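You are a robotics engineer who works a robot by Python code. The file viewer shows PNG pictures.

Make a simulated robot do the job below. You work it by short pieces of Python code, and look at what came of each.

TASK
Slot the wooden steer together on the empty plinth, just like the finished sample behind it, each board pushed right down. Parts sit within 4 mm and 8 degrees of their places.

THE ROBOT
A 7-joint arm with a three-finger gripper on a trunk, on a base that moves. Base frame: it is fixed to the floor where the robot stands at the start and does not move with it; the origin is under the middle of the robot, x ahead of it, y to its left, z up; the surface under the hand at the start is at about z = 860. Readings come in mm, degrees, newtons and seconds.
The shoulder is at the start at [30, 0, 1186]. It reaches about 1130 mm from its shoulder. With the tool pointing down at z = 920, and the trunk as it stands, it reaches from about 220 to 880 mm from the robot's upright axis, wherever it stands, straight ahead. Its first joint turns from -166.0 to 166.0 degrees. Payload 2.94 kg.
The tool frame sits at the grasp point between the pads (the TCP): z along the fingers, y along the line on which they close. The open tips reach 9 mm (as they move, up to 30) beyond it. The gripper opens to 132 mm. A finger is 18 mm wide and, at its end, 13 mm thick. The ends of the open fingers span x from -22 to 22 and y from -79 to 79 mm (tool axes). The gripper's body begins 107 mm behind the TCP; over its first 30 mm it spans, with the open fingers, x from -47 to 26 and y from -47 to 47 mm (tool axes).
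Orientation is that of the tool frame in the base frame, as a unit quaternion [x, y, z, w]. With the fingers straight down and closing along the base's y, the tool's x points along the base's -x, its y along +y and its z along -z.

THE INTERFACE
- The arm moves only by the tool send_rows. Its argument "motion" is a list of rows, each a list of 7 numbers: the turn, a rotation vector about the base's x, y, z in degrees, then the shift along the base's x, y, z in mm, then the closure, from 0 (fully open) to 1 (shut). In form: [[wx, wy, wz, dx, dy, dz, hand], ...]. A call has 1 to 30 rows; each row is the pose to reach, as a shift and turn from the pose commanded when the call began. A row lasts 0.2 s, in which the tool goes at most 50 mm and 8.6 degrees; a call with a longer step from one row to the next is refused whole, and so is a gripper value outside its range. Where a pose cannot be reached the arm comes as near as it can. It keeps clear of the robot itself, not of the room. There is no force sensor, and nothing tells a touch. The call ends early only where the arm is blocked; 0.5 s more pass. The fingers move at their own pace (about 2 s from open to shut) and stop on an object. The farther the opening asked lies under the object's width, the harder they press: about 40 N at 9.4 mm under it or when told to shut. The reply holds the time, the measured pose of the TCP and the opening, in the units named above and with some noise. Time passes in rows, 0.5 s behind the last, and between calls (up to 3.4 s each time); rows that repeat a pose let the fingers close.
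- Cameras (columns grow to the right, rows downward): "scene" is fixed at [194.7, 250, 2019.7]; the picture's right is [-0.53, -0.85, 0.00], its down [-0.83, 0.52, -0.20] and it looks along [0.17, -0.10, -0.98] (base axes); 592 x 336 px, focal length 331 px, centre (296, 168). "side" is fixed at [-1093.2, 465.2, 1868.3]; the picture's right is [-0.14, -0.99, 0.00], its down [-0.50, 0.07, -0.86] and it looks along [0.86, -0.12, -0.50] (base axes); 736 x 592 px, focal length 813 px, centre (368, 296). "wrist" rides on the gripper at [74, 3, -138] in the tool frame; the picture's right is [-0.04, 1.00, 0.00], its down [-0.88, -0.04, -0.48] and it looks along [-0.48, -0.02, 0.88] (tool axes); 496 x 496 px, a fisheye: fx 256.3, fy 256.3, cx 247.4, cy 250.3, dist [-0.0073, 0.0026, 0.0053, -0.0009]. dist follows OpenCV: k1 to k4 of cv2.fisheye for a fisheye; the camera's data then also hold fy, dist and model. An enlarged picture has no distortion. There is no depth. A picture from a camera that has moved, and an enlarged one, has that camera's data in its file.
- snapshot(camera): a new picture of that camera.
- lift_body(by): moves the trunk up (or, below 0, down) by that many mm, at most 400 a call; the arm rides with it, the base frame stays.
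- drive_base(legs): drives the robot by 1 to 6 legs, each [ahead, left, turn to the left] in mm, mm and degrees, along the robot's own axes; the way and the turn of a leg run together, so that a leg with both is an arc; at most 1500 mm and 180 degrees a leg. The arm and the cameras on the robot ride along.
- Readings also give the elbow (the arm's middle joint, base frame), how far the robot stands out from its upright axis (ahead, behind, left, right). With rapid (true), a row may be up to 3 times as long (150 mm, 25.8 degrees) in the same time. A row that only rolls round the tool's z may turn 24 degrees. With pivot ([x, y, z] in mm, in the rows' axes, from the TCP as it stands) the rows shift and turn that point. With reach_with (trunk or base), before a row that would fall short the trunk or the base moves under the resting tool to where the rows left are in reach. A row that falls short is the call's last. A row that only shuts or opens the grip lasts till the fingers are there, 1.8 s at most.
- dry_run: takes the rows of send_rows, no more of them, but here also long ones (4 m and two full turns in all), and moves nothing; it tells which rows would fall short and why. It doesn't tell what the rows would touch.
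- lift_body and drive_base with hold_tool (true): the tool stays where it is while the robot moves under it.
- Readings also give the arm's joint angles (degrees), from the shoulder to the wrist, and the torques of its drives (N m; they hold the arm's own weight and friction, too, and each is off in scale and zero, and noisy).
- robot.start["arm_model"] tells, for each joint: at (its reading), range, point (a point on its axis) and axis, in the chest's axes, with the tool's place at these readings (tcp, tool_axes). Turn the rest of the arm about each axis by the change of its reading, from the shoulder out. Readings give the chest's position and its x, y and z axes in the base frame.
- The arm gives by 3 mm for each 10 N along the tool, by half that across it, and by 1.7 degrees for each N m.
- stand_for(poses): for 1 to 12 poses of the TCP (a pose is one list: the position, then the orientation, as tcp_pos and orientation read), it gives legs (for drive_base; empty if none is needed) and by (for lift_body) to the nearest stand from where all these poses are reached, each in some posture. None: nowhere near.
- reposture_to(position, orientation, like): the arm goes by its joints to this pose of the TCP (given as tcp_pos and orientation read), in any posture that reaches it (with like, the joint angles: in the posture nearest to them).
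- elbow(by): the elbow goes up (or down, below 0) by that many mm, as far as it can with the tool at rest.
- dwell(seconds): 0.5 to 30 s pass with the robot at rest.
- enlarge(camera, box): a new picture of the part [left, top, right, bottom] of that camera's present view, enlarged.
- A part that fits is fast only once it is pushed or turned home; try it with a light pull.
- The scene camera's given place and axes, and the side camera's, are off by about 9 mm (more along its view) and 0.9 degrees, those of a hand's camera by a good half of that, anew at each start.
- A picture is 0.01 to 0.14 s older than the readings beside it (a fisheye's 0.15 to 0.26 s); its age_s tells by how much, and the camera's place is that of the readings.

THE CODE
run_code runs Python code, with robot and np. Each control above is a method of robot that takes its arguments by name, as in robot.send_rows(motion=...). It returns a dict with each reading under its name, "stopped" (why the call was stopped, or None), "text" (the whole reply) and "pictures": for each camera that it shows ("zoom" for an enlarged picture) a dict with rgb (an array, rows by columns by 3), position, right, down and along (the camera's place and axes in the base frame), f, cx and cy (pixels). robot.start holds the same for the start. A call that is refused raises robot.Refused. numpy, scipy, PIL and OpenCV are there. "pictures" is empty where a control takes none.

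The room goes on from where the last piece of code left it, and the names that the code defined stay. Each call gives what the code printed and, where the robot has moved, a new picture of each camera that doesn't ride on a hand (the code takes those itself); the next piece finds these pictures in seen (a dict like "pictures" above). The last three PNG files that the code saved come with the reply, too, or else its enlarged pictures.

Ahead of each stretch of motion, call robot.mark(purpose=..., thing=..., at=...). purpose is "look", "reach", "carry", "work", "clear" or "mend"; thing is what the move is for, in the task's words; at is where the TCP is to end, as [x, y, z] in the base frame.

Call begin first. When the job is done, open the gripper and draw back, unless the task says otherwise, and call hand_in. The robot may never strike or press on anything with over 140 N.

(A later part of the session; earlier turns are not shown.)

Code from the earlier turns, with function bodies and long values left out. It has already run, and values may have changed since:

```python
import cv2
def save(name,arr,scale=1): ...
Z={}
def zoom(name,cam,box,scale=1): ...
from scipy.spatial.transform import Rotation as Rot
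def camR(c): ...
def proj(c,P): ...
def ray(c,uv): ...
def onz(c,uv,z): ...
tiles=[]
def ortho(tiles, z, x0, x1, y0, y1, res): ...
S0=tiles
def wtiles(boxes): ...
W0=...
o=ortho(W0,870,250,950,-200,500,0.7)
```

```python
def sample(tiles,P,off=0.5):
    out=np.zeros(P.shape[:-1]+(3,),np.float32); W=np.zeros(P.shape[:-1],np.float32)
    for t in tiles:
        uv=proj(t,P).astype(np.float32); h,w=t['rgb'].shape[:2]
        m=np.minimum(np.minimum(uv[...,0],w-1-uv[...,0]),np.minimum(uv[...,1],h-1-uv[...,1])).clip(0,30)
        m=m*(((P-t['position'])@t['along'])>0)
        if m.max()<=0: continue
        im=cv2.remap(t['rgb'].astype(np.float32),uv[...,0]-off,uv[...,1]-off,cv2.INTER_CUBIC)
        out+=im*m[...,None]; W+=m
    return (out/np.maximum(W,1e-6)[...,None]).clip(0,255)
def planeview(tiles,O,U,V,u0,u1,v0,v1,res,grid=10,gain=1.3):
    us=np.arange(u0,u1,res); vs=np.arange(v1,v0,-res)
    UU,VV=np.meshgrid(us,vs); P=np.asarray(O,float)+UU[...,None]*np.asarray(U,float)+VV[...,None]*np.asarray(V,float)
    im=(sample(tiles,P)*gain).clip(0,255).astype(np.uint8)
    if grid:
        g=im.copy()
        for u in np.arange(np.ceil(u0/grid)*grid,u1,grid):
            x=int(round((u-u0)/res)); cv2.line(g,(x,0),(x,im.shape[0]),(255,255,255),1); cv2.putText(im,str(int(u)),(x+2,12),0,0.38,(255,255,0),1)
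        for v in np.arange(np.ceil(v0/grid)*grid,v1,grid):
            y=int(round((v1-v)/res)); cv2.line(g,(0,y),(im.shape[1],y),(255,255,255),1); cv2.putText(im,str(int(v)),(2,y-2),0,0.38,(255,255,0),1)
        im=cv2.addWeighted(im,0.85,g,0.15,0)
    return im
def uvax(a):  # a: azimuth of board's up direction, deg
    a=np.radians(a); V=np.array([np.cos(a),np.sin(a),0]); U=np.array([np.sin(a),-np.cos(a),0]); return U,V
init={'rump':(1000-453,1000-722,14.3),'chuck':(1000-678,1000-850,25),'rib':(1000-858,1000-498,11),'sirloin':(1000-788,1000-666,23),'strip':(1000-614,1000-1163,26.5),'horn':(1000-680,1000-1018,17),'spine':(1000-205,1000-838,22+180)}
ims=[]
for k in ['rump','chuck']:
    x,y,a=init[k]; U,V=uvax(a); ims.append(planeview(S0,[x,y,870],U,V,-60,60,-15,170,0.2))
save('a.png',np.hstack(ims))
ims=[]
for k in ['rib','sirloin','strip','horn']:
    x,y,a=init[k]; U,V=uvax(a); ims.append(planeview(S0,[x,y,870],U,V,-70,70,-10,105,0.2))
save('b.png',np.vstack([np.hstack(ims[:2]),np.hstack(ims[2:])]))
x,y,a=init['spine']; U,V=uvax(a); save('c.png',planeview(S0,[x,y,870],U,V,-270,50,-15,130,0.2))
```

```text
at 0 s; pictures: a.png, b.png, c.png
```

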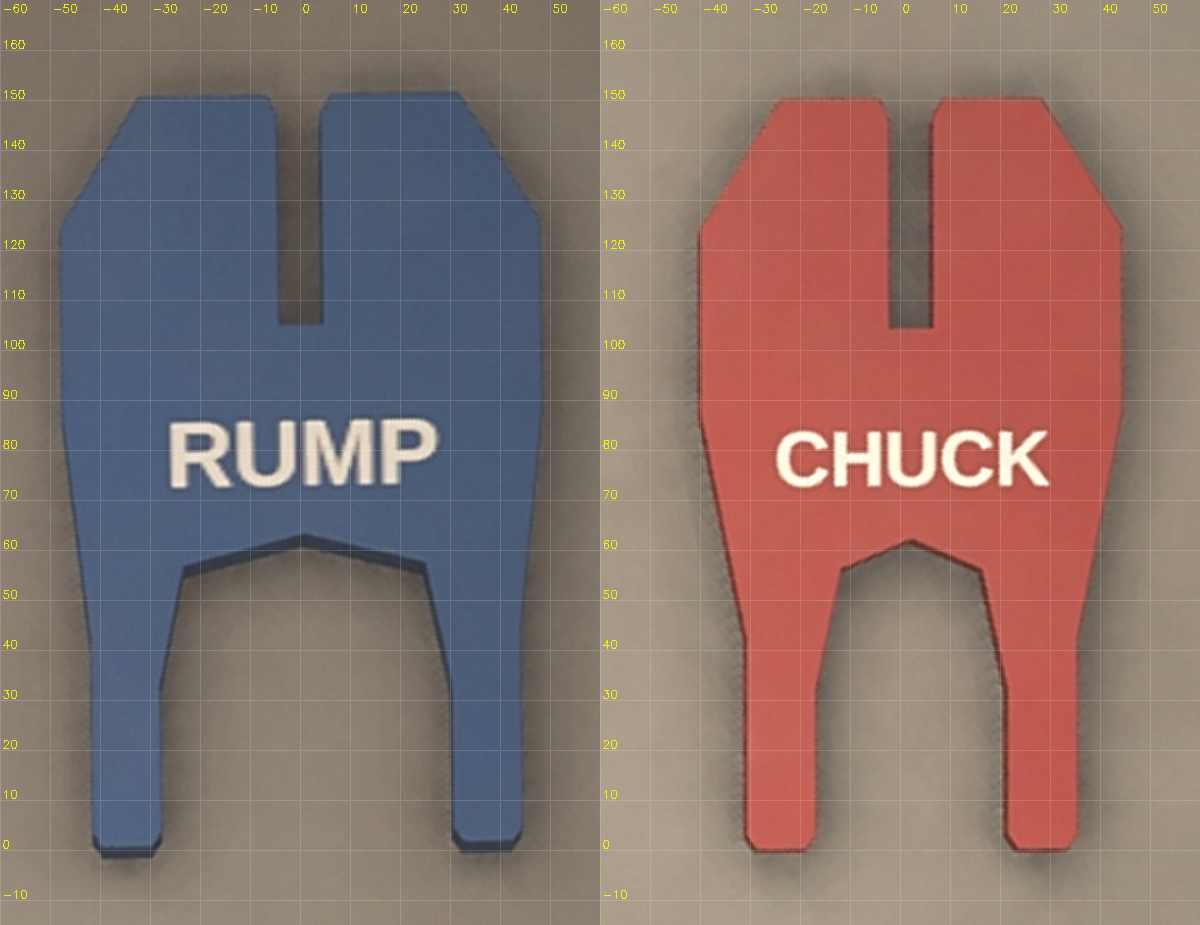

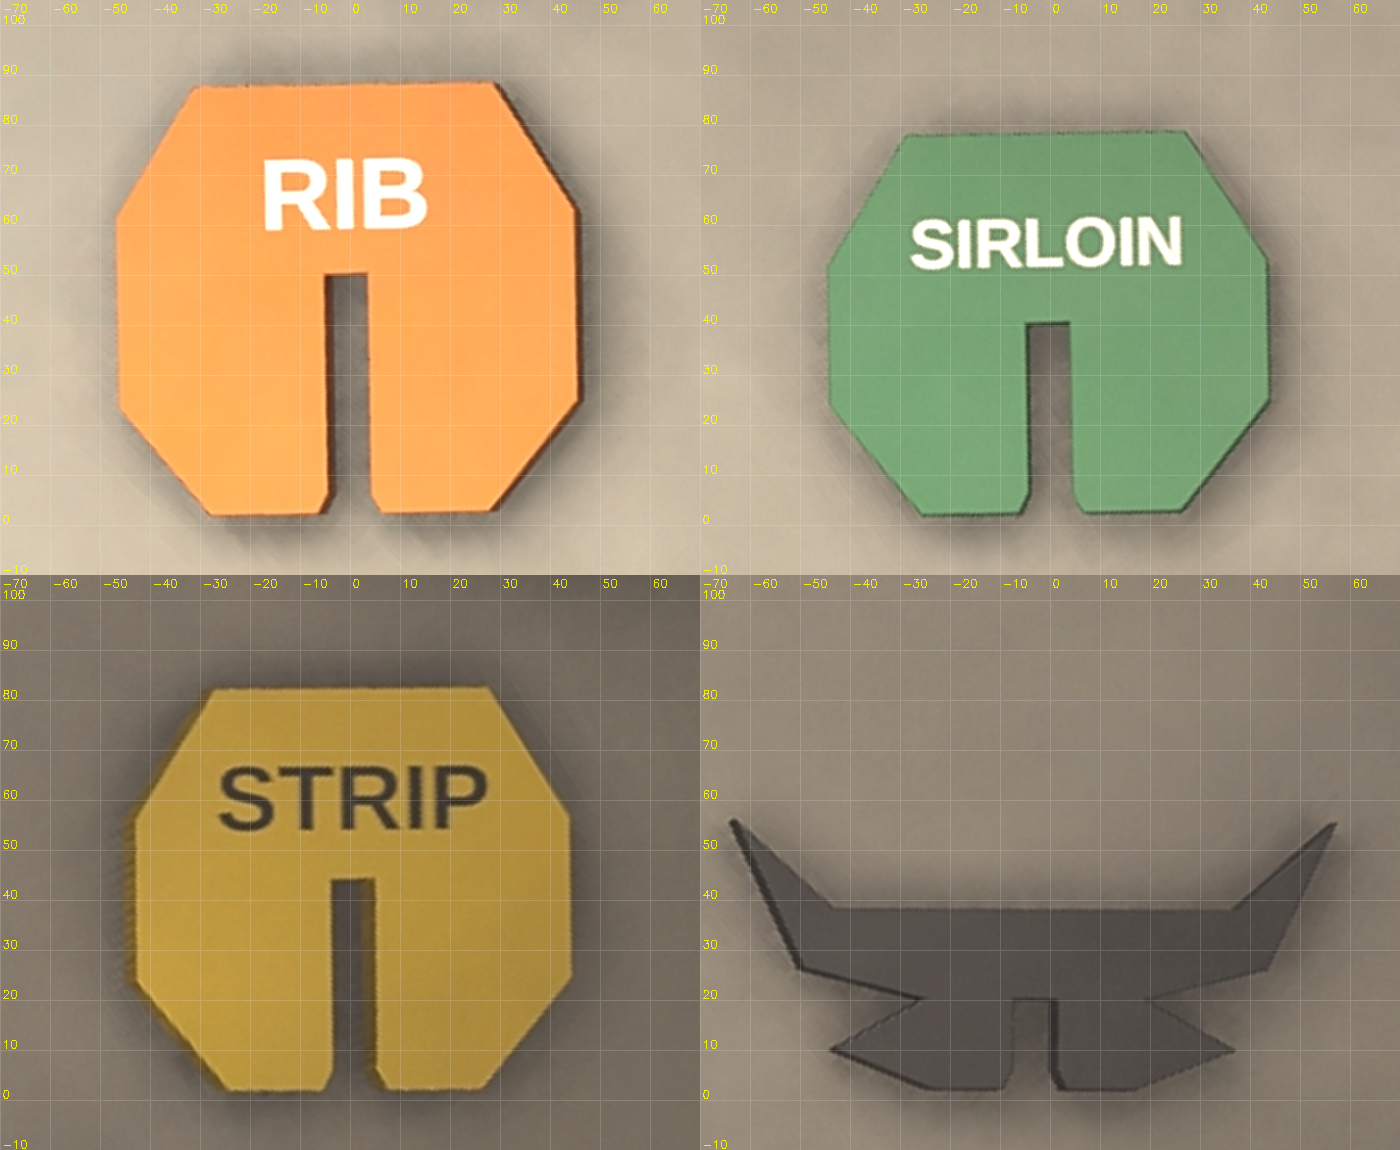

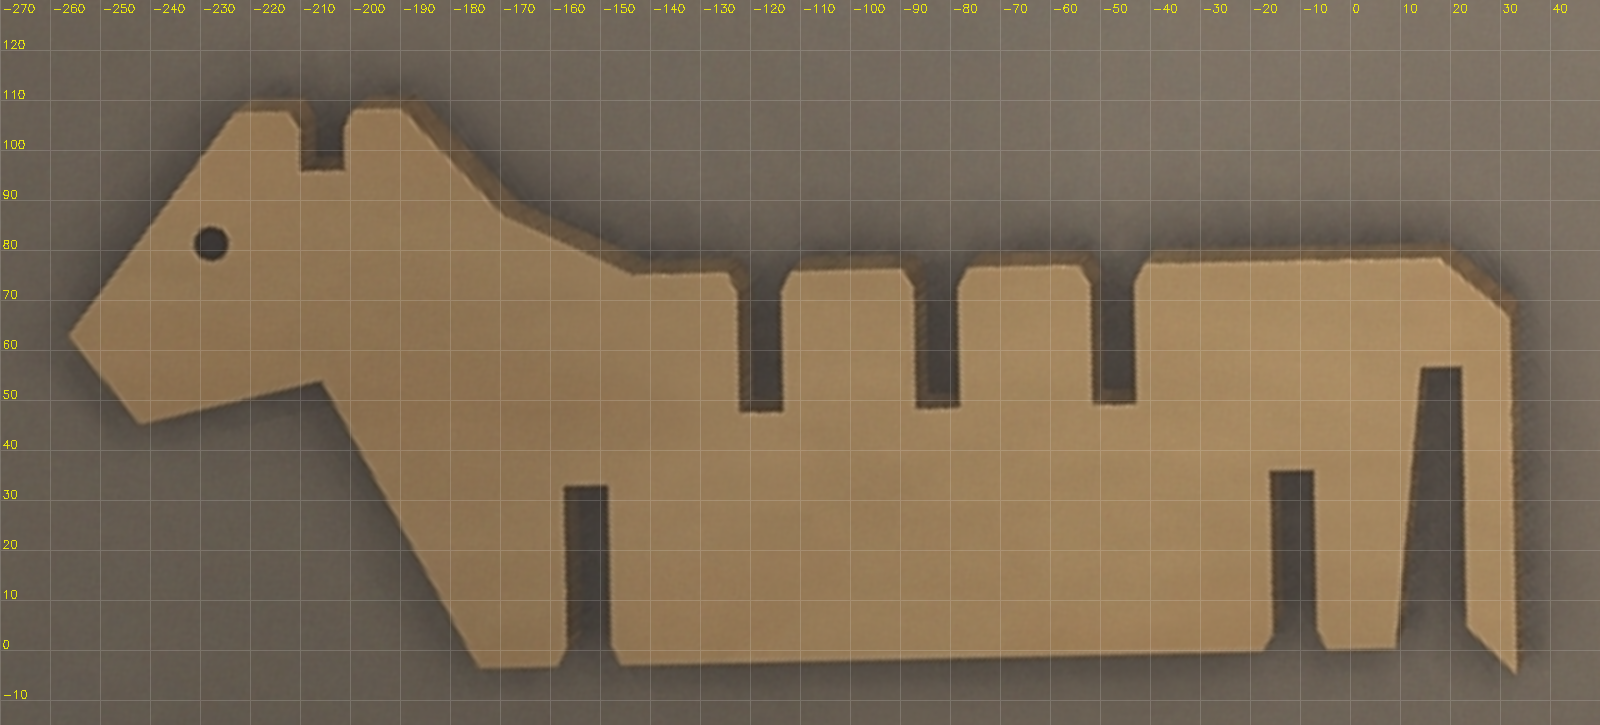

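```python
zoom('g1','side',[440,100,563,220],1.6)
zoom('g2','scene',[310,0,460,100],2.2)
a=robot.enlarge(camera='wrist',box=[20,220,170,370])['pictures']['zoom']
b=robot.enlarge(camera='wrist',box=[330,195,480,345])['pictures']['zoom']
Z['wl']=a;Z['wr']=b
save('g3.png',np.hstack([a['rgb'],b['rgb']])*1.0,1.5)
```

```text
g1 (592, 736, 3) 4012.0 -290.6 966.9
g2 (336, 592, 3) 1112.6 -3.0 564.5
at 0 s; pictures: g1.png, g2.png, g3.png
```

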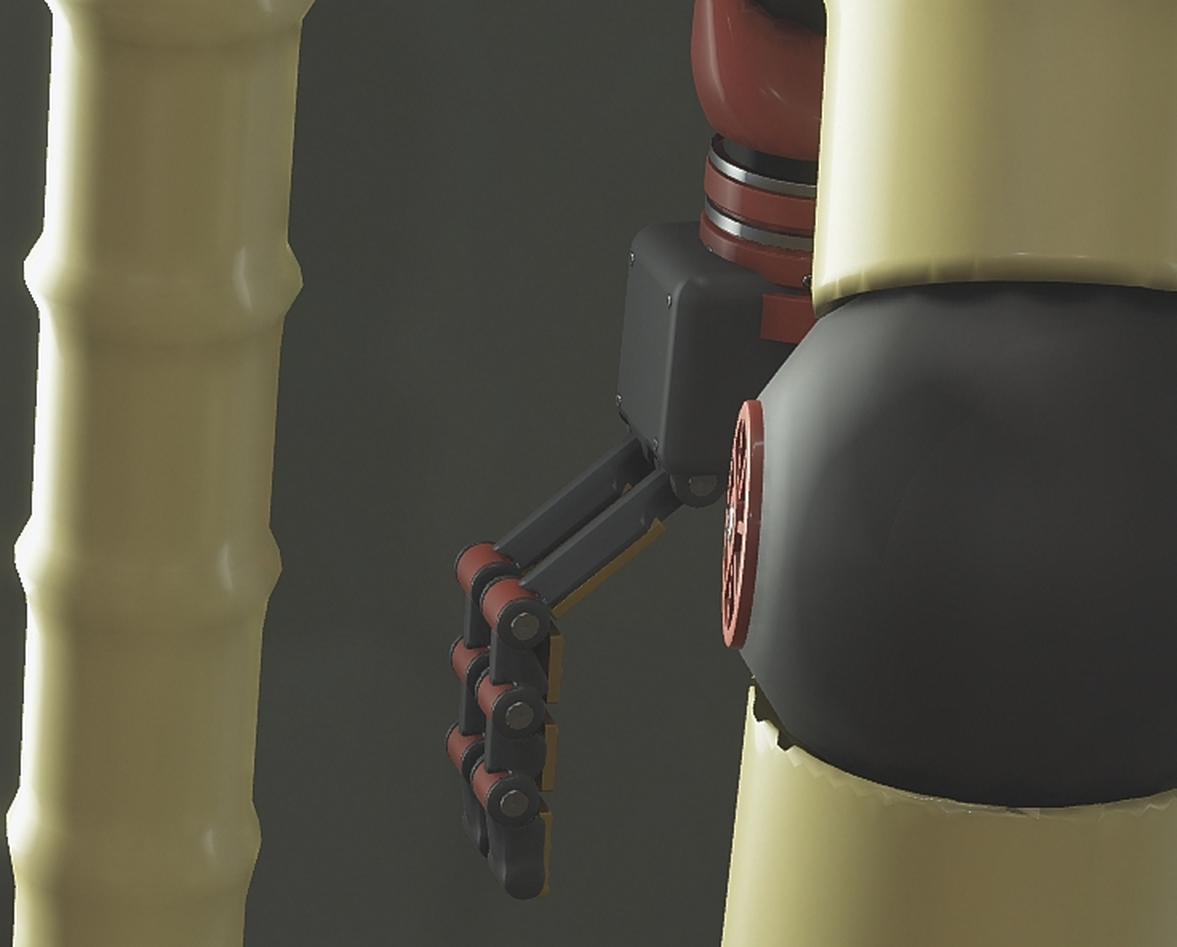

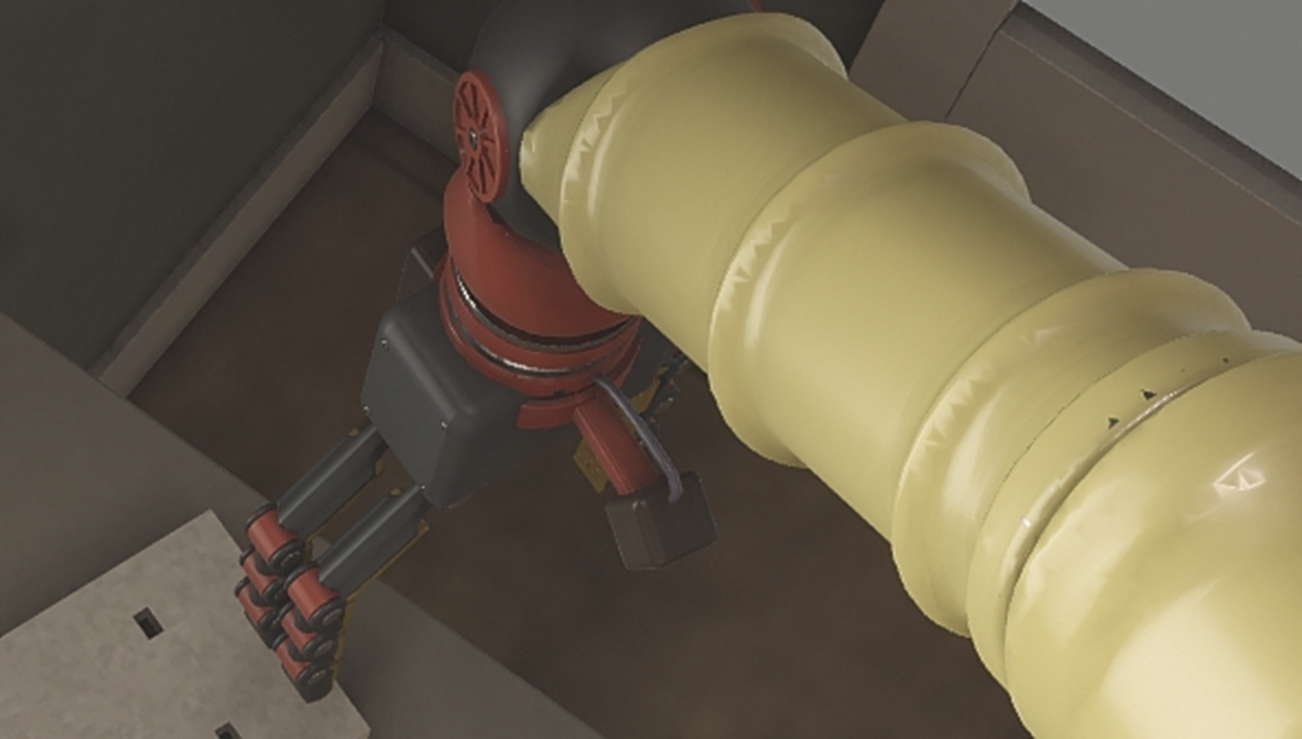

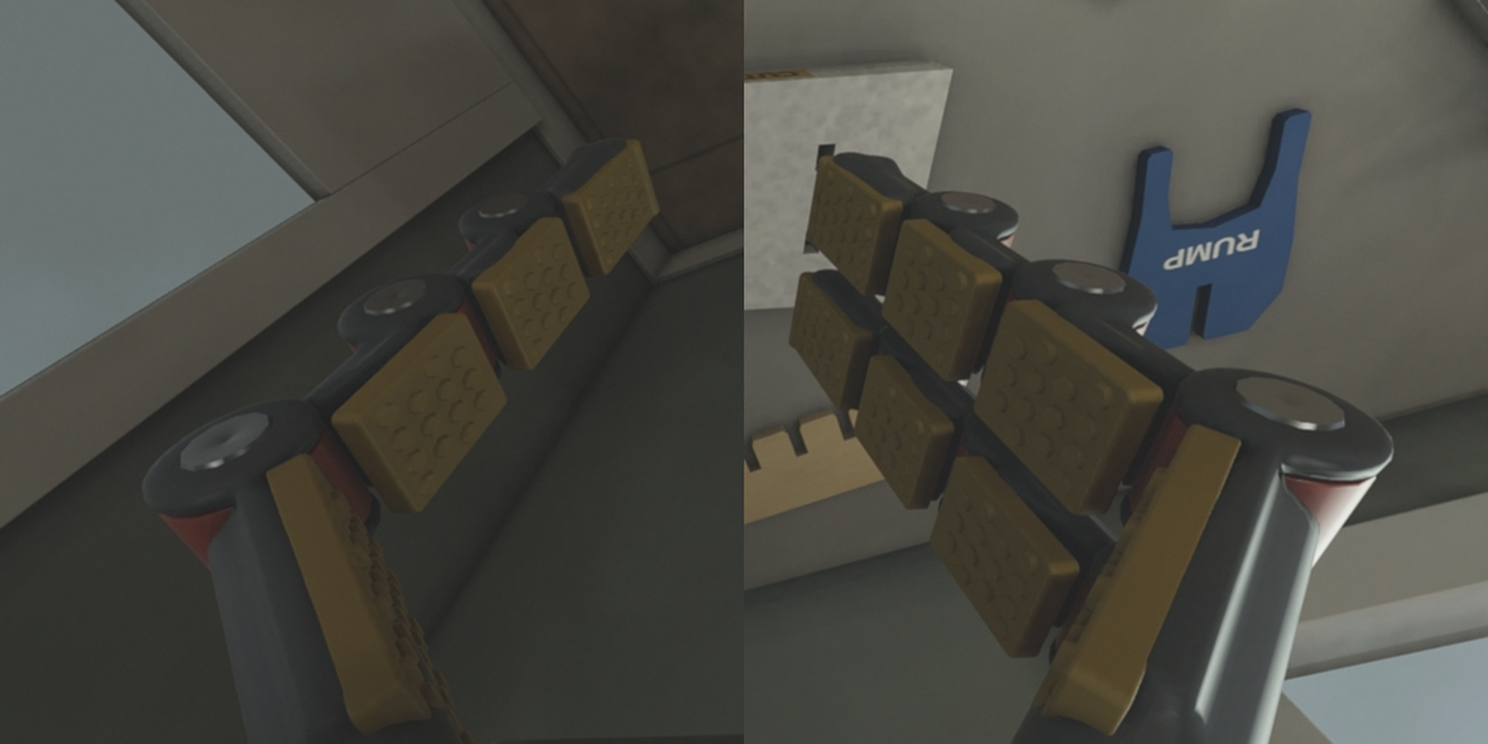

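```python
from scipy.optimize import least_squares
from scipy.ndimage import map_coordinates
TH=8.0; SW=4.3
def sym(h): # right half listed from bottom centre upward (CCW); mirror
    l=[(-x,y) for x,y in h[::-1] if x>0]; return np.array(h+l,float)
def leg(c,w):
    return sym([(0,62),(c-12,56),(c-7,32),(c-7,3),(c-5,0),(c+5,0),(c+7,3),(c+7,42),(w,87),(w,124),(w-16,150),(SW+2,150),(SW,146),(SW,104)])
def ribp(w,H):
    return sym([(SW,H-38),(SW,4),(SW+2,0),(w-18,0),(w,22),(w,H-26),(w-16,H)])
def spinep(D=141.0,hs=193.2):
    # x: toward the tail positive (as seen lying), origin: rump slot centre, belly
    p=[(-D-21.6,0),(-D-SW-2,0),(-D-SW,4),(-D-SW,36),(-D+SW,36),(-D+SW,4),(-D+SW+2,0),(-SW-2,0),(-SW,4),(-SW,36),(SW,36),(SW,4),(SW+2,0),(20.2,0),(26.2,56),(34.2,56),(34.2,4),(44.2,-6),(44.2,66),(30.2,78)]
    for i in (1,2,3):
        s=-D*i/4; p+=[(s+SW+2,78),(s+SW,74),(s+SW,50),(s-SW,50),(s-SW,74),(s-SW-2,78)]
    p+=[(-D+10.5,78),(-D-16,90),(-hs+16.5,112),(-hs+SW+2,112),(-hs+SW,108),(-hs+SW,100),(-hs-SW,100),(-hs-SW,108),(-hs-SW-2,112),(-hs-17,112),(-hs-51,68),(-hs-37.3,50),(-hs-1,58)]
    return np.array(p,float)
POLY={'rump':leg(36,48),'chuck':leg(26,42.3),'rib':ribp(46,86),'sirloin':ribp(44,76),'strip':ribp(43.5,80),
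 'horn':sym([(SW,18),(SW,4),(SW+2,0),(20,0),(40,8),(23,18),(47,24),(60,54),(40,36)]),'spine':spinep()}
def area(p): return 0.5*np.sum(p[:,0]*np.roll(p[:,1],-1)-p[:,1]*np.roll(p[:,0],-1))
print({k:area(p) for k,p in POLY.items()})
D0=[robot.enlarge(camera='side',box=[l,t,l+123,t+99])['pictures']['zoom'] for t in (220,305,380) for l in (170,280,385)]
ims=[planeview(S0,[575,-35,884],[0,-1,0],[1,0,0],-150,150,-90,90,0.25),planeview(W0,[575,-35,884],[0,-1,0],[1,0,0],-150,150,-90,90,0.25)]
save('a.png',np.vstack(ims))
o=ortho(D0,868,100,900,-200,700,0.8); save('b.png',o)
```

```text
{'rump': np.float64(9651.4), 'chuck': np.float64(8566.7), 'rib': np.float64(6679.2), 'sirloin': np.float64(5541.2), 'strip': np.float64(5778.799999999999), 'horn': np.float64(2777.2000000000003), 'spine': np.float64(18786.6)}
at 0 s; pictures: a.png, b.png
```

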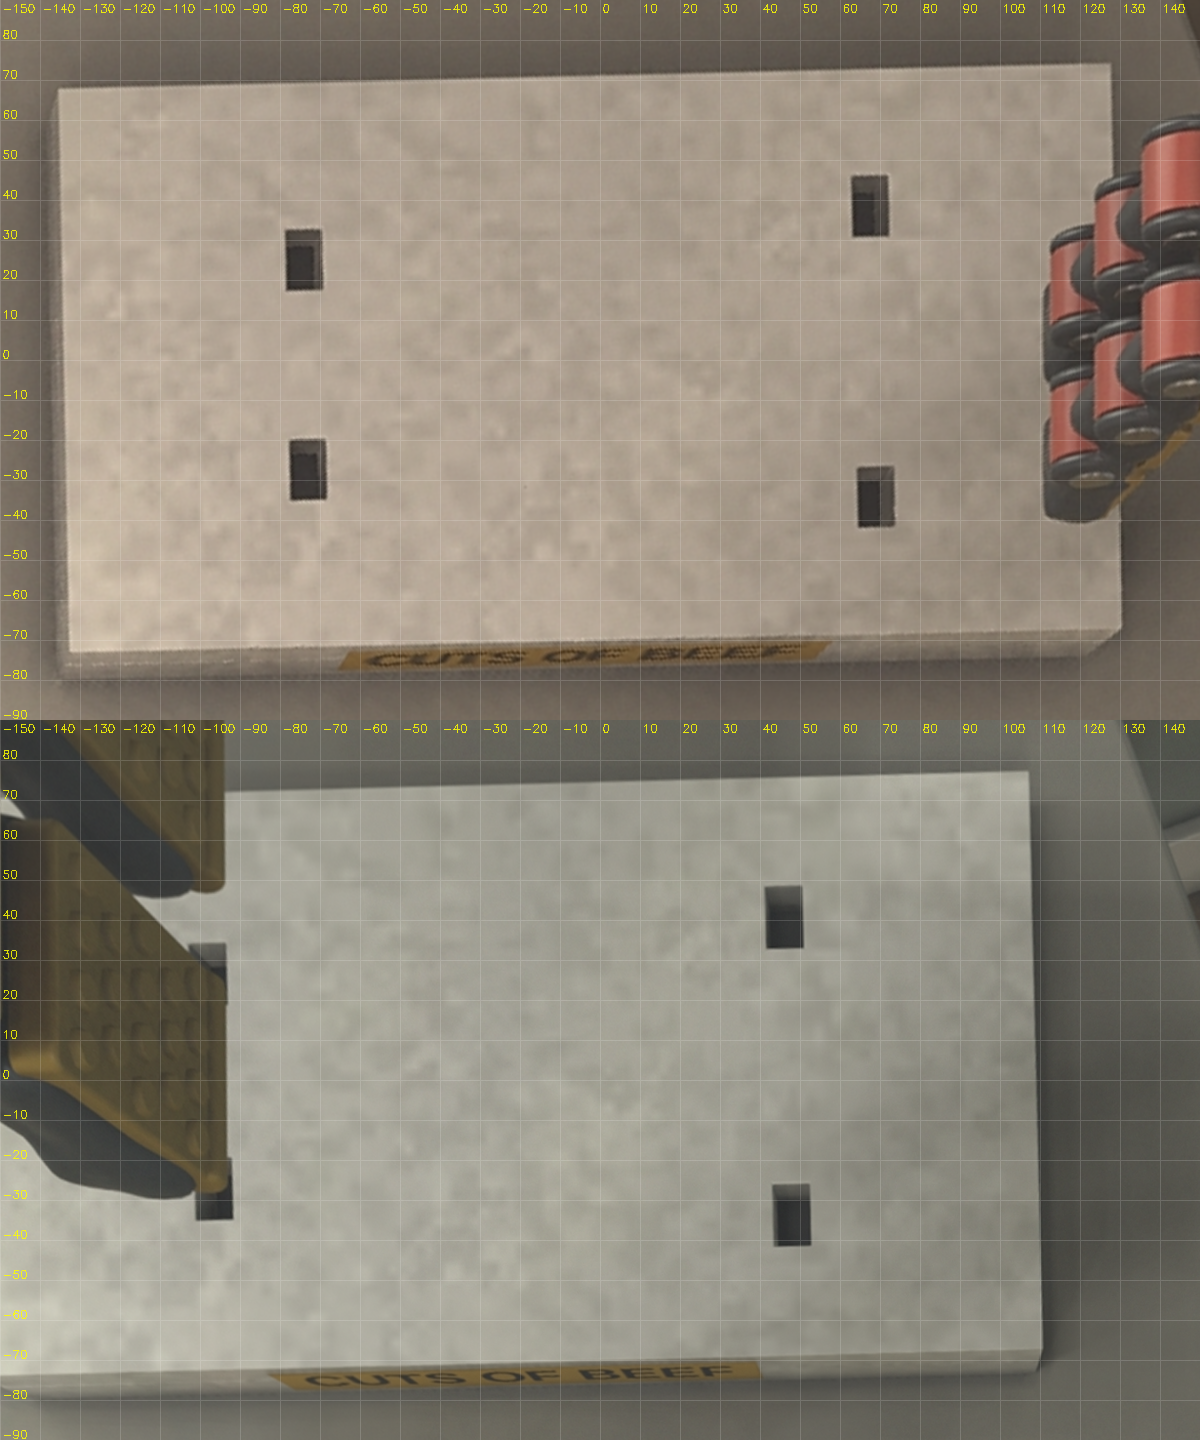

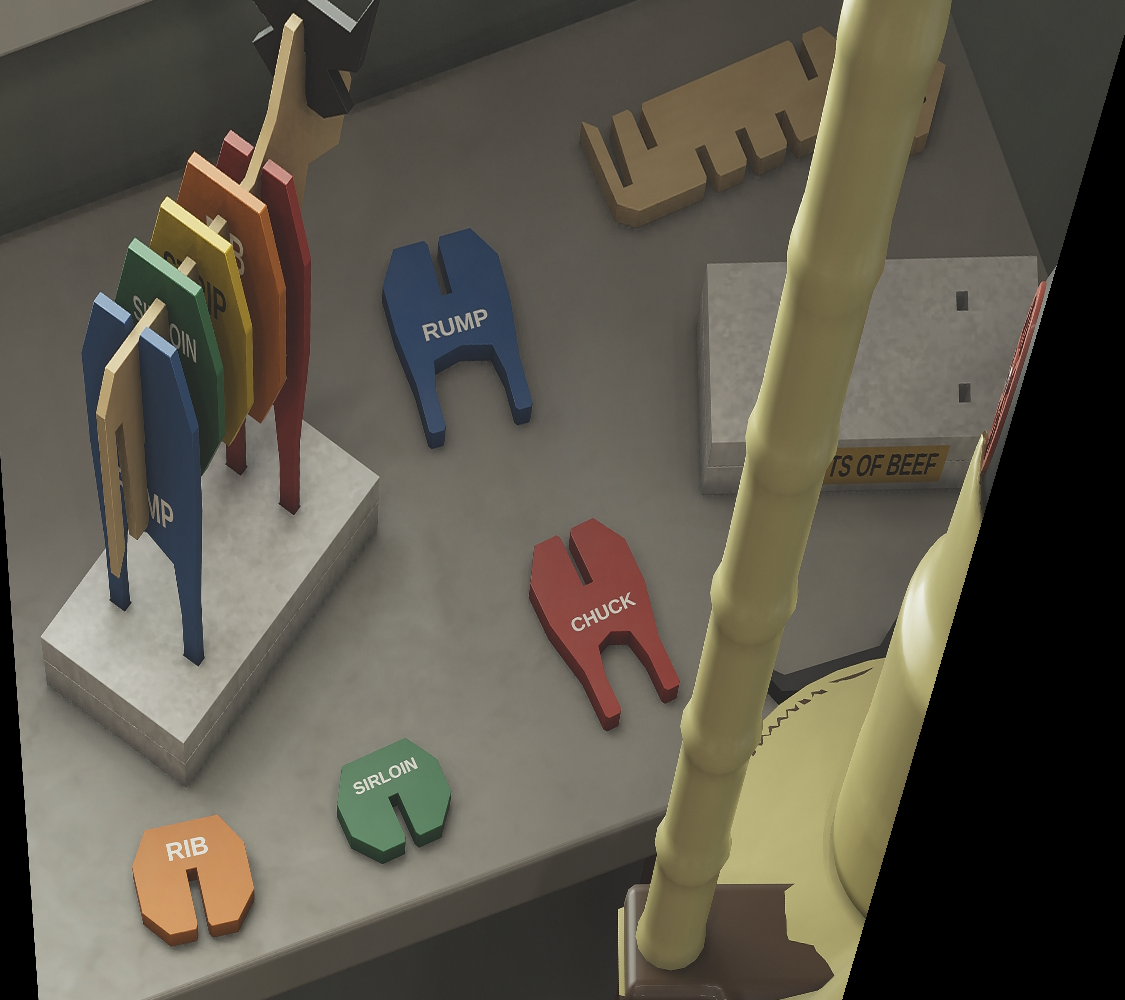

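```python
import copy
def corr(c,p):
    R=camR(c); R2=R@Rot.from_rotvec(np.radians(p[3:6])).as_matrix()
    d=dict(c); d['position']=np.asarray(c['position'],float)+R@p[:3]; d['right'],d['down'],d['along']=R2.T; return d
def flatpose(x,y,a,z):
    U,V=uvax(a); T=np.eye(4); T[:3,0]=U;T[:3,1]=V;T[:3,2]=[0,0,1];T[:3,3]=[x,y,z]; return T
def tf(T,P): return np.asarray(P,float)@T[:3,:3].T+T[:3,3]
names=list(POLY)
# plinth frame: U toward tail (-y), V away from robot (+x), origin mid between hole pairs on top face
par={'scene':np.zeros(6),'side':np.zeros(6),'wrist':np.zeros(6),'zt':np.array([860.]),'ph':np.array([32.]),'plinth':np.array([570.,-12,1.3]),'samp':np.array([420.,480,-126.])}
for k in names:
    x,y,a=init[k]; par[k]=np.array([x,y+18,a],float)
par['spine'][:2]+=uvax(202)[0][:2]*-11.7
PL=np.array([130.3,70.0])
def objT(par,k):
    if k in('plinth','samp'): return flatpose(*par[k],par['zt'][0]+par['ph'][0])
    return flatpose(*par[k],par['zt'][0]+TH/2)
sc=lambda c,r:('scene',[1000-r,1000-c,870]); wr=lambda c,r:('wrist',[950-.7*r,500-.7*c,870]); sd=lambda c,r:('side',[900-.8*r,700-.8*c,868])
scp=lambda u,v:('scene',[575+v,-35-u,884]); wrp=lambda u,v:('wrist',[575+v,-35-u,884])
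obs=[('rump',(-32,150,4),[sc(655,315),wr(182,375),sd(394,243)]),('rump',(32,150,4),[sc(714,299),sd(470,229)]),('rump',(0,62,4),[sc(707,392),wr(261,487),sd(461,345)]),
('chuck',(26.3,150,4),[sc(812,531),wr(417,688),sd(593,519)]),('chuck',(-26.3,150,4),[sc(765,549),wr(347,719),sd(535,543)]),('chuck',(0,62,4),[sc(825,622),wr(440,820),sd(609,633)]),
('strip',(27.5,80,4),[sc(1151,528),wr(903,684)]),('strip',(-27.5,80,4),[sc(1103,553),wr(834,720)]),('strip',(0,42,4),[sc(1144,575),wr(893,751)]),
('horn',(60,54,4),[sc(1056,612),wr(771,802)]),('horn',(-60,54,4),[sc(942,646),wr(604,853)]),
('spine',(-141-21.6,0,4),[sc(999,137),wr(680,116),sd(821,27)]),('spine',(-193.2-51,68,4),[sc(1100,168),wr(826,160),sd(944,64)]),('spine',(44.2,-6,4),[sc(806,213),sd(582,121)]),
('sirloin',(28,76,4),[sc(661,706),wr(203,941),sd(406,738)]),('sirloin',(-28,76,4),[sc(609,728),wr(124,976),sd(342,766)]),
('rib',(30,86,4),[sc(510,767),sd(217,815)]),('rib',(-30,86,4),[sc(450,779),sd(146,829)]),
('plinth',(70.5,36,0),[scp(67.5,38.5),wrp(46,40.7),sd(962,300)]),('plinth',(70.5,-36,0),[scp(69,-34.2),wrp(48,-33.7),sd(964,393)]),
('plinth',(-70.5,26,0),[scp(-74,25.2)]),('plinth',(-70.5,-26,0),[scp(-73,-27.3),wrp(-96.5,-27.2)]),
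('plinth',(130.3,70,0),[scp(127.5,74),wrp(107,77.3),sd(1036,256)]),('plinth',(-130.3,70,0),[scp(-135.5,67.8),sd(707,264)]),('plinth',(-130.3,-70,0),[scp(-133,-73),wr(529,637),sd(712,443)]),('plinth',(130.3,-70,0),[scp(130.3,-67),wrp(110.5,-67.3)]),
('samp',(130.3,70,0),[sc(481,733),sd(185,741)]),('samp',(130.3,-70,0),[sc(367,648),sd(41,636)]),('samp',(-130.3,70,0),[sc(638,523),sd(379,476),wr(130,678)])]
C0={'scene':S0[0],'side':D0[0],'wrist':W0[0]}
def pack(par,keys): return np.concatenate([par[k] for k in keys])
def unpack(par,keys,x):
    q=dict(par); i=0
    for k in keys: n=len(par[k]); q[k]=x[i:i+n]; i+=n
    return q
def prior(q):
    return np.concatenate([q['scene']/[5,5,8,.5,.5,.5],q['side']/[5,5,8,.5,.5,.5],q['wrist']/[3,3,4,.3,.3,.3],(q['zt']-860)/8])
par['samp']=np.array([420.,510,52.+180])
keys=list(par)
def res(x):
    q=unpack(par,keys,x); r=[]
    for k,p,L in obs:
        P=tf(objT(q,k),p)
        for cam,P0 in L:
            c=C0[cam]; uv=proj(c,P0); c2=corr(c,q[cam]); d=ray(c2,uv); v=P-c2['position']; e=(v-d*(v@d))
            r+=list(e/0.6)
    return np.concatenate([r,prior(q)])
s=least_squares(res,pack(par,keys),loss='soft_l1'); par=unpack(par,keys,s.x)
np.set_printoptions(precision=2,suppress=True,linewidth=160)
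for k in keys: print(k,par[k])
print(np.linalg.norm(s.fun[:-19].reshape(-1,3),axis=1)*.6)
```

```text
scene [-2.05  2.68 -2.1  -0.32 -0.56  0.08]
side [  4.41  -0.71 -22.75  -0.17   0.57  -0.02]
wrist [ 0.08  0.68  3.97  0.43 -0.31  0.21]
zt [861.52]
ph [26.71]
plinth [572.81 -14.46   1.21]
samp [411.2  511.11 233.29]
rump [548.3 294.   14.6]
chuck [321.26 166.42  24.06]
rib [141.91 520.59  11.33]
sirloin [212.53 351.72  23.36]
strip [ 386.53 -145.62   26.92]
horn [318.93   1.86  16.62]
spine [798.56 168.   202.93]
[0.76 0.16 1.85 2.   0.7  0.25 0.17 0.47 1.03 0.12 0.54 3.   0.54 1.11 0.55 2.51 0.35 0.57 0.57 1.09 0.47 0.11 0.58 1.23 1.22 0.4  0.4  0.36 0.21 0.74 0.77
 1.15 2.22 0.39 0.54 0.42 1.55 0.07 0.38 1.11 0.23 0.59 0.59 1.   1.18 0.22 0.42 0.43 0.15 0.25 0.15 0.44 0.19 0.23 0.21 0.67 0.08 0.4  0.35 0.6  0.41 0.65
 0.2  0.56 0.79 0.44 0.63 0.44 1.48 0.68 0.37]
at 0 s; pictures: none, as the robot has not moved
```

```python
def prep(t):
    if '_f' not in t:
        t['_f']=cv2.GaussianBlur(t['rgb'].astype(np.float32),(0,0),0.8)
    return t['_f']
def edge_pts(poly,T,campos,step=4.0,th=TH,margin=1.5,kinds=('occ','sil','cre')):
    """sample points (edge idx, t, zside, kind) for extruded polygon; near face = the one facing camera"""
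    cl=(np.asarray(campos)-T[:3,3])@T[:3,:3]; sg=1 if cl[2]>0 else -1; out=[]
    n=len(poly)
    for i in range(n):
        a=poly[i]; b=poly[(i+1)%n]; L=np.linalg.norm(b-a)
        if L<2*margin+1: continue
        nn=np.array([(b-a)[1],-(b-a)[0]])/L
        for s in np.linspace(margin,L-margin,max(2,int(L/step))):
            p=a+(b-a)*s/L; v=cl-np.array([p[0],p[1],sg*th/2]); v/=np.linalg.norm(v); c=nn@v[:2]
            if c<0.0:
                if 'occ' in kinds: out.append((i,s/L,sg,0))
            elif c>0.25:
                if 'cre' in kinds: out.append((i,s/L,sg,2))
                if 'sil' in kinds: out.append((i,s/L,-sg,1))
    return np.array(out)
def ep3(poly,E,th=TH):
    i=E[:,0].astype(int); a=poly[i]; b=poly[(i+1)%len(poly)]; p=a+(b-a)*E[:,1:2]
    t=(b-a)/np.linalg.norm(b-a,axis=1,keepdims=True)
    return np.c_[p,E[:,2]*th/2],np.c_[t,np.zeros(len(t))]
def measure(tiles,cp,P,Tn,rmm,ming=2.0):
    """for points P with tangents Tn find the edge; returns list (idx,tile idx,uv,n,px per mm,strength)"""
    best=np.full(len(P),-1); bm=np.zeros(len(P)); cs=[corr(t,cp) for t in tiles]
    for j,c in enumerate(cs):
        uv=proj(c,P); h,w=c['rgb'].shape[:2]
        m=np.minimum(np.minimum(uv[:,0],w-uv[:,0]),np.minimum(uv[:,1],h-uv[:,1]))*(((P-c['position'])@c['along'])>0)
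        m=np.where(m>12,np.minimum(m,40)+c['f']/100.,0)
        u=m>bm; best[u]=j; bm[u]=m[u]
    out=[]
    for j,c in enumerate(cs):
        I=np.where(best==j)[0]
        if not len(I): continue
        im=prep(tiles[j]); uv=proj(c,P[I]); t=proj(c,P[I]+Tn[I]*0.5)-uv; t/=np.linalg.norm(t,axis=1,keepdims=True); n=np.c_[t[:,1],-t[:,0]]
        ppm=c['f']/((P[I]-c['position'])@c['along'])
        for a,i in enumerate(I):
            r=max(rmm*ppm[a],2.0); s=np.arange(-r-1,r+1.01,0.25)
            g=uv[a]+s[:,None,None]*n[a]+np.array([-1.5,0,1.5])[None,:,None]*t[a]-0.5
            v=cv2.remap(im,g[...,0].astype(np.float32),g[...,1].astype(np.float32),cv2.INTER_LINEAR,borderMode=cv2.BORDER_REPLICATE).mean(1)
            d=np.linalg.norm(v[4:]-v[:-4],axis=1); ss=s[2:-2]; k=int(np.argmax(d))
            if k<=1 or k>=len(d)-2 or d[k]<ming: continue
            lo=k; hi=k
            while lo>0 and d[lo-1]>0.6*d[k]: lo-=1
            while hi<len(d)-1 and d[hi+1]>0.6*d[k]: hi+=1
            w=d[lo:hi+1]-0.6*d[k]; o=(w@ss[lo:hi+1])/w.sum()
            out.append((i,j,*(uv[a]+o*n[a]),*n[a],ppm[a],d[k]))
    return np.array(out).reshape(-1,8)
def eres(tiles,cp,P,M):
    r=np.zeros(len(M)); c0=corr(tiles[0],cp); q=(P[M[:,0].astype(int)]-c0['position'])@camR(c0)
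    j=M[:,1].astype(int); f=np.array([t['f'] for t in tiles])[j]; cc=np.array([[t['cx'],t['cy']] for t in tiles])[j]
    uv=q[:,:2]/q[:,2:]*f[:,None]+cc
    return ((uv-M[:,2:4])*M[:,4:6]).sum(1)/M[:,6]
def rect(cx,cy,a,b): return np.array([(cx-a,cy-b),(cx+a,cy-b),(cx+a,cy+b),(cx-a,cy+b)],float)
par['pl']=np.array([130.3,70,70.5,36,26,4.5,7.5]); par['scale']=np.array([1.0]); par['th']=np.array([8.])
def polys(q,k):
    if k in POLY: return [POLY[k]*q['scale'][0]]
    L,W,d,a,b,hu,hv=q['pl']; r=[rect(0,0,L,W)]
    if k=='plinth': r+=[rect(d,a,hu,hv),rect(d,-a,hu,hv),rect(-d,b,hu,hv),rect(-d,-b,hu,hv)]
    return r
def objT(par,k):
    if k in('plinth','samp'): return flatpose(*par[k],par['zt'][0]+par['ph'][0])
    return flatpose(*par[k],par['zt'][0]+par['th'][0]/2)
views=[('scene',S0,names+['plinth','samp']),('side',D0,['rump','chuck','rib','sirloin','spine','plinth','samp']),('wrist',W0,['rump','chuck','strip','horn','spine','plinth'])]
def collect(q,views,rmm):
    out=[]
    for cam,tiles,ks in views:
        cp=q[cam]; pos=corr(tiles[0],cp)['position']
        for k in ks:
            T=objT(q,k)
            for pi,po in enumerate(polys(q,k)):
                if k in POLY: E=edge_pts(po,T,pos,th=q['th'][0],kinds=('occ','cre')); th=q['th'][0]
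                else: E=edge_pts(po,T,T[:3,3]+[0,0,1e5] if pi==0 else tf(T,[*po.mean(0),1e3]),step=8 if pi==0 else 1.5,kinds=('occ',)); th=0
                if pi>0 or k not in POLY:
                    E=np.array([(i,s,1,0) for i in range(4) for s in np.linspace(.2,.8,4 if pi else 20)])
                P,Tn=ep3(po,E,th); M=measure(tiles,cp,tf(T,P),Tn@T[:3,:3].T,rmm)
                if len(M): out.append((cam,tiles,k,pi,E,M))
    return out
def allres(q,col):
    r=[]
    for cam,tiles,k,pi,E,M in col:
        P,_=ep3(polys(q,k)[pi],E,q['th'][0] if k in POLY else 0); r.append(eres(tiles,q[cam],tf(objT(q,k),P),M))
    return r
def bundle(par,views,keys,radii=(2.5,1.5,1.0)):
    for rmm in radii:
        col=collect(par,views,rmm)
        def res(x):
            q=unpack(par,keys,x); r=np.concatenate(allres(q,col))/0.25
            r=np.sign(r)*np.sqrt(np.log1p(r*r))*0.5
            return np.concatenate([r,prior(q),(q['scale']-1)/0.01,(q['th']-8)/.3])
        s=least_squares(res,pack(par,keys),max_nfev=25); par=unpack(par,keys,s.x)
    return par,col,s
keys=[k for k in par if k!='th']
import time; t0=time.time()
par,col,s=bundle(par,views,keys); print(time.time()-t0)
for k in par: print(k,np.round(par[k],4))
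for c,r in zip(col,allres(par,col)): print(c[0],c[2],c[3],len(r),np.round(np.median(np.abs(r)),2),np.round(np.median(r),2))
```

```text
24.536490201950073
scene [-5.35  1.18  2.55 -0.39 -0.36  0.11]
side [ 6.09 -3.88 -9.4  -0.17  0.57  0.1 ]
wrist [ 0.31 -1.12  3.73  0.32 -0.1   0.3 ]
zt [866.87]
ph [25.87]
plinth [570.13 -13.48   1.14]
samp [410.92 508.44 233.04]
rump [546.03 291.94  15.02]
chuck [322.14 164.32  25.08]
rib [144.53 516.98  11.88]
sirloin [214.34 350.01  23.94]
strip [ 385.88 -143.25   26.95]
horn [319.58   3.21  16.73]
spine [793.47 167.76 202.95]
pl [129.46  69.62  69.74  35.84  25.88   4.54   7.48]
scale [0.99]
th [8.]
scene rump 0 94 0.12 0.07
scene chuck 0 78 0.1 -0.06
scene rib 0 49 0.06 0.01
scene sirloin 0 50 0.23 0.04
scene strip 0 85 0.15 -0.11
scene horn 0 53 0.18 0.16
scene spine 0 234 0.09 0.03
scene plinth 0 72 0.07 0.05
scene plinth 1 16 0.1 0.03
scene plinth 2 16 0.07 -0.03
scene plinth 3 16 0.03 0.0
scene plinth 4 16 0.02 -0.01
scene samp 0 73 0.1 -0.1
side rump 0 152 0.13 0.09
side chuck 0 133 0.06 -0.01
side rib 0 75 0.04 -0.01
side sirloin 0 76 0.11 -0.04
side spine 0 223 0.07 0.0
side plinth 0 47 0.05 0.04
side plinth 1 16 0.04 0.02
side plinth 2 16 0.11 -0.04
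side plinth 3 6 0.19 0.09
side plinth 4 1 0.63 0.63
side samp 0 59 0.04 -0.04
wrist rump 0 131 0.09 0.02
wrist chuck 0 136 0.13 -0.07
wrist strip 0 74 0.2 -0.18
wrist horn 0 62 0.21 -0.04
wrist spine 0 159 0.13 0.09
wrist plinth 0 71 0.06 0.06
wrist plinth 1 16 0.1 -0.01
wrist plinth 2 16 0.08 -0.01
wrist plinth 3 12 0.06 0.02
wrist plinth 4 12 0.04 -0.03
at 0 s; pictures: none, as the robot has not moved
```

```python
def toolT(r):
    T=np.eye(4); T[:3,:3]=Rot.from_quat(r['orientation']).as_matrix(); T[:3,3]=r['tcp_pos']; return T
T0=toolT(robot.start)
F0=wtiles([[75,222,158,305],[50,265,133,348],[20,300,103,383],[335,195,418,278],[335,240,418,323],[370,240,453,323],[360,290,443,373],[400,265,483,348],[50,350,133,433],[370,350,453,433]])
def ctiles(tiles,cp): return [corr(t,cp) for t in tiles]
Fc=ctiles(F0,par['wrist'])
a=planeview(Fc,tf(T0,[0,65.9,0]),T0[:3,0],-T0[:3,2],-35,35,-25,80,0.12,grid=5,gain=2)
b=planeview(Fc,tf(T0,[0,-65.9,0]),T0[:3,0],-T0[:3,2],-35,35,-25,80,0.12,grid=5,gain=2.5)
save('a.png',np.hstack([a,b]))
G=ctiles([Z['g1']],par['side']); save('b.png',planeview(G,tf(T0,[22,0,0]),-T0[:3,1],-T0[:3,2],-100,20,-25,230,0.25,grid=10,gain=1.6))
print(robot.start['text'])
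```

```text
clock: 0.0
tcp_pos: [483.6, -118.8, 1137.9]
orientation: [0.0, 1.0, 0.0, 0.0]
finger_gap: 131.8
joint angles: [14.8, -2.4, 21.0, 106.0, 0.0, 55.3, -14.8]
joint torques: [0.23, -14.19, -12.9, -9.11, -0.06, 0.12, 0.05]
elbow: [130.1, -23.4, 1607.6]
trunk travel left (down, up): [-250.0, 290.0]
robot x, y, heading: [-3.6, -0.3, 0.2]
stands out: [543.0, 270.0, 288.0, 270.0]
chest position: [3.0, 0.4, 1186.7]
chest axes: [[1.0, 0.0, -0.0033], [0.0, 1.0, -0.0002], [0.0033, 0.0002, 1.0]]
at 0 s; pictures: a.png, b.png
```

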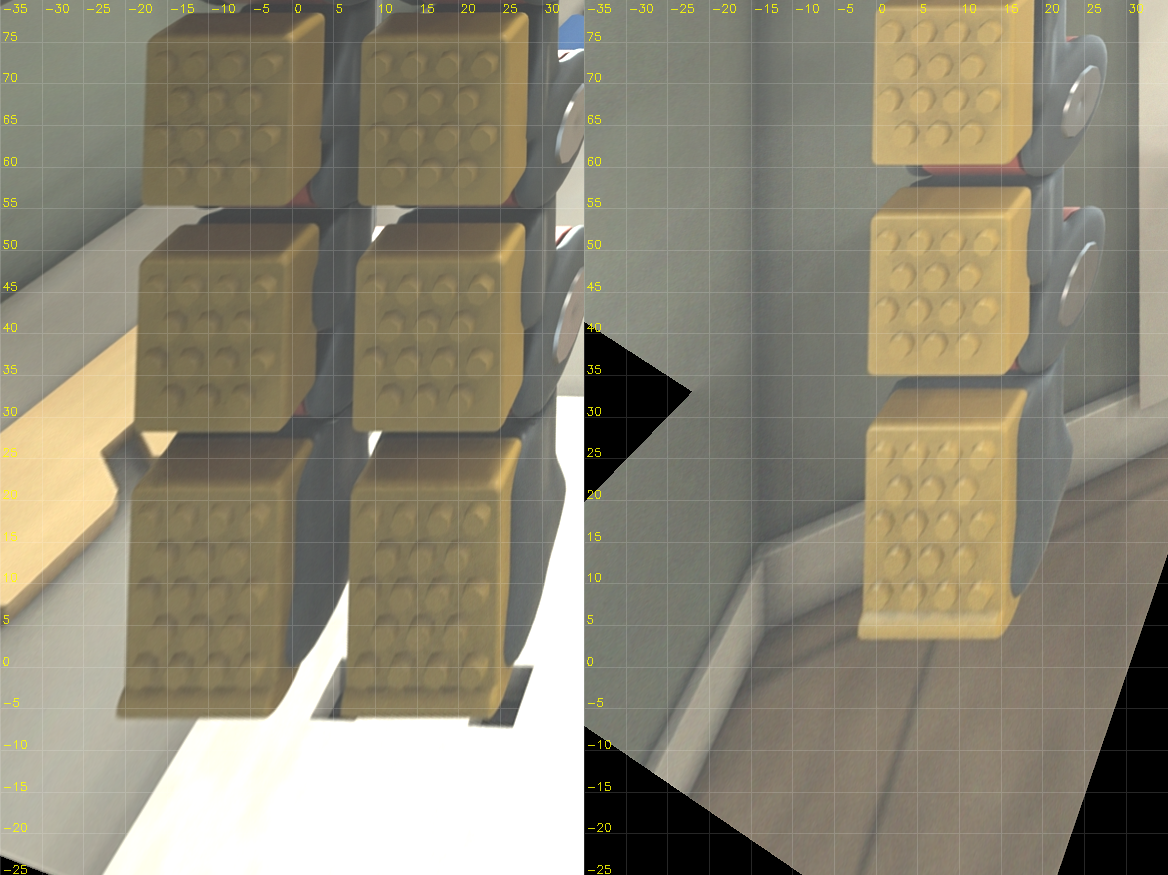

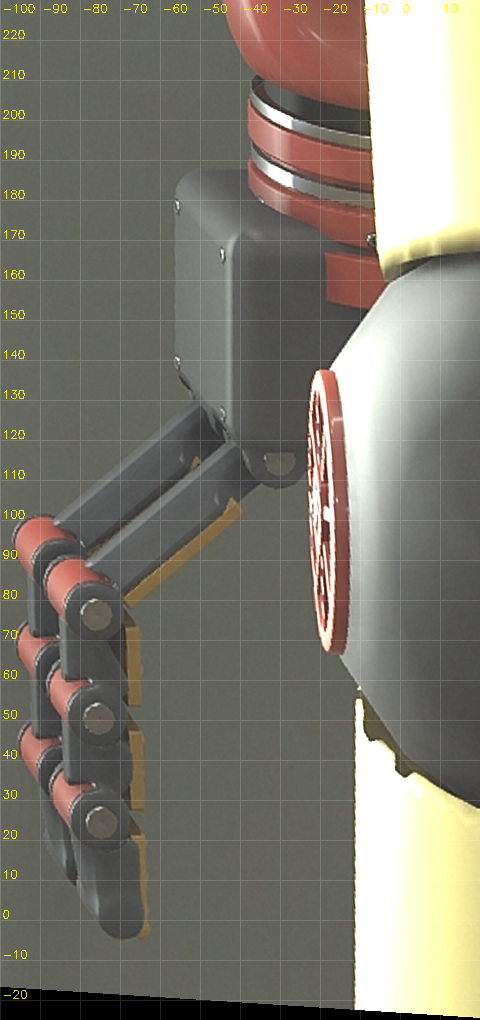

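```python
POLY['spine']=spinep(140,192)
pp=[]
def addp(side,px,py,xc,sg,lvl):
    x=-35+px*.12; v=80-py*.12; P=tf(T0,[x,side*65.9,-v]); c=corr(F0[0],par['wrist']); pp.append((proj(c,P),side,xc,sg,lvl))
for xc,L in [(-13,[(142,205),(293,205),(134,431),(285,431),(117,717),(273,717)]),(13,[(358,205),(508,205),(353,431),(503,431),(340,718),(496,718)])]:
    for i,(a,b) in enumerate(L): addp(1,a,b,xc,-1 if i%2==0 else 1,i//2)
for i,(a,b) in enumerate([(872,164),(1016,164),(868,375),(1010,375),(859,638),(1002,638)]): addp(-1,a-584,b,0,-1 if i%2==0 else 1,i//2)
par['pad']=np.array([9.,-50,-24,1.5,1.0,0.0]) # half width, z of prox and mid pad ends, y offsets for 3 levels
def padres(q):
    c=corr(F0[0],q['wrist']); r=[]; hw,z0,z1,y0,y1,y2=q['pad']
    for uv,side,xc,sg,l in pp:
        P=tf(T0,[xc+sg*hw,side*(65.9+(y0,y1,y2)[l]),(z0,z1,9.)[l]]); d=ray(c,uv); v=P-c['position']; r+=list((v-d*(v@d))/0.25)
    return np.array(r+[(hw-9)/.3,(z1-z0-26)/.3,y2/0.7,(y0-y1)/1.0,(y1-y2)/1.5])
def f(x):
    q=unpack(par,['wrist','pad'],x); return np.r_[padres(q),q['wrist']/[3,3,4,.3,.3,.3]]
s=least_squares(f,pack(par,['wrist','pad'])); print(s.x, np.abs(s.fun).max(), np.sqrt(np.diag(np.linalg.inv(s.jac.T@s.jac))))
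par['pad']=s.x[6:]
par['pl']=np.array([130,70,70,36,26,4.5,7.5])
extra=[padres]
def bundle(par,views,keys,radii=(2.5,1.5,1.0),nf=20):
    for rmm in radii:
        col=collect(par,views,rmm)
        def res(x):
            q=unpack(par,keys,x); r=np.concatenate(allres(q,col))/0.25
            r=np.sign(r)*np.sqrt(np.log1p(r*r))*0.5
            return np.concatenate([r,prior(q),(q['scale']-1)/0.01,(q['th']-8)/.3]+[e(q) for e in extra])
        s=least_squares(res,pack(par,keys),max_nfev=nf); par=unpack(par,keys,s.x)
    return par,col,s
keys=[k for k in par if k not in('th','pl')]
par,col,s=bundle(par,views,keys,radii=(1.5,1.0))
for k in par: print(k,par[k] if k!='scale' else float(par[k][0]))
print(np.abs(padres(par)).max())
for c,r in zip(col,allres(par,col)): print(c[0],c[2],c[3],len(r),np.round(np.median(np.abs(r)),2),np.round(np.median(r),2),end=' | ')
```

```text
[  2.48  -1.39  11.66   0.23   0.01   0.32   9.05 -48.18 -22.17   2.48   1.79   0.53] 2.914917522773508 [0.54 0.59 0.81 0.21 0.18 0.06 0.08 0.47 0.4  0.4  0.36 0.36]
scene [-7.81  0.49  6.1  -0.44 -0.48  0.12]
side [  2.82   1.45 -11.03  -0.17   0.53   0.12]
wrist [ 2.73 -1.22 11.5   0.29 -0.08  0.32]
zt [858.5]
ph [25.95]
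plinth [574.66 -10.68   1.11]
samp [414.93 513.62 233.06]
rump [550.46 296.09  15.02]
chuck [325.42 167.77  25.09]
rib [147.14 522.09  11.89]
sirloin [217.27 354.28  23.96]
strip [ 389.54 -140.89   26.96]
horn [323.09   6.16  16.7 ]
spine [799.32 171.12 202.93]
pl [130.   70.   70.   36.   26.    4.5   7.5]
scale 0.9970399737108064
th [8.]
pad [  9.05 -48.3  -22.26   2.52   1.83   0.6 ]
0.8520687718304141
scene rump 0 94 0.08 0.03 | scene chuck 0 78 0.08 -0.03 | scene rib 0 49 0.06 -0.01 | scene sirloin 0 50 0.24 0.05 | scene strip 0 85 0.17 -0.17 | scene horn 0 53 0.14 0.1 | scene spine 0 234 0.1 -0.03 | scene plinth 0 72 0.07 0.0 | scene plinth 1 16 0.06 0.04 | scene plinth 2 16 0.07 -0.01 | scene plinth 3 16 0.03 0.03 | scene plinth 4 16 0.04 0.03 | scene samp 0 73 0.04 -0.04 | side rump 0 152 0.08 0.02 | side chuck 0 133 0.06 -0.05 | side rib 0 75 0.06 -0.05 | side sirloin 0 76 0.1 -0.07 | side spine 0 224 0.07 0.01 | side plinth 0 47 0.05 0.04 | side plinth 1 16 0.05 0.05 | side plinth 2 16 0.09 -0.02 | side plinth 3 4 0.28 0.21 | side plinth 4 1 0.65 0.65 | side samp 0 60 0.04 -0.03 | wrist rump 0 130 0.06 -0.02 | wrist chuck 0 136 0.13 -0.11 | wrist strip 0 74 0.29 -0.29 | wrist horn 0 63 0.18 -0.07 | wrist spine 0 161 0.11 0.05 | wrist plinth 0 72 0.03 -0.0 | wrist plinth 1 16 0.13 0.05 | wrist plinth 2 16 0.09 0.04 | wrist plinth 3 12 0.04 -0.01 | wrist plinth 4 12 0.03 -0.01 |
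at 0 s; pictures: none, as the robot has not moved
```

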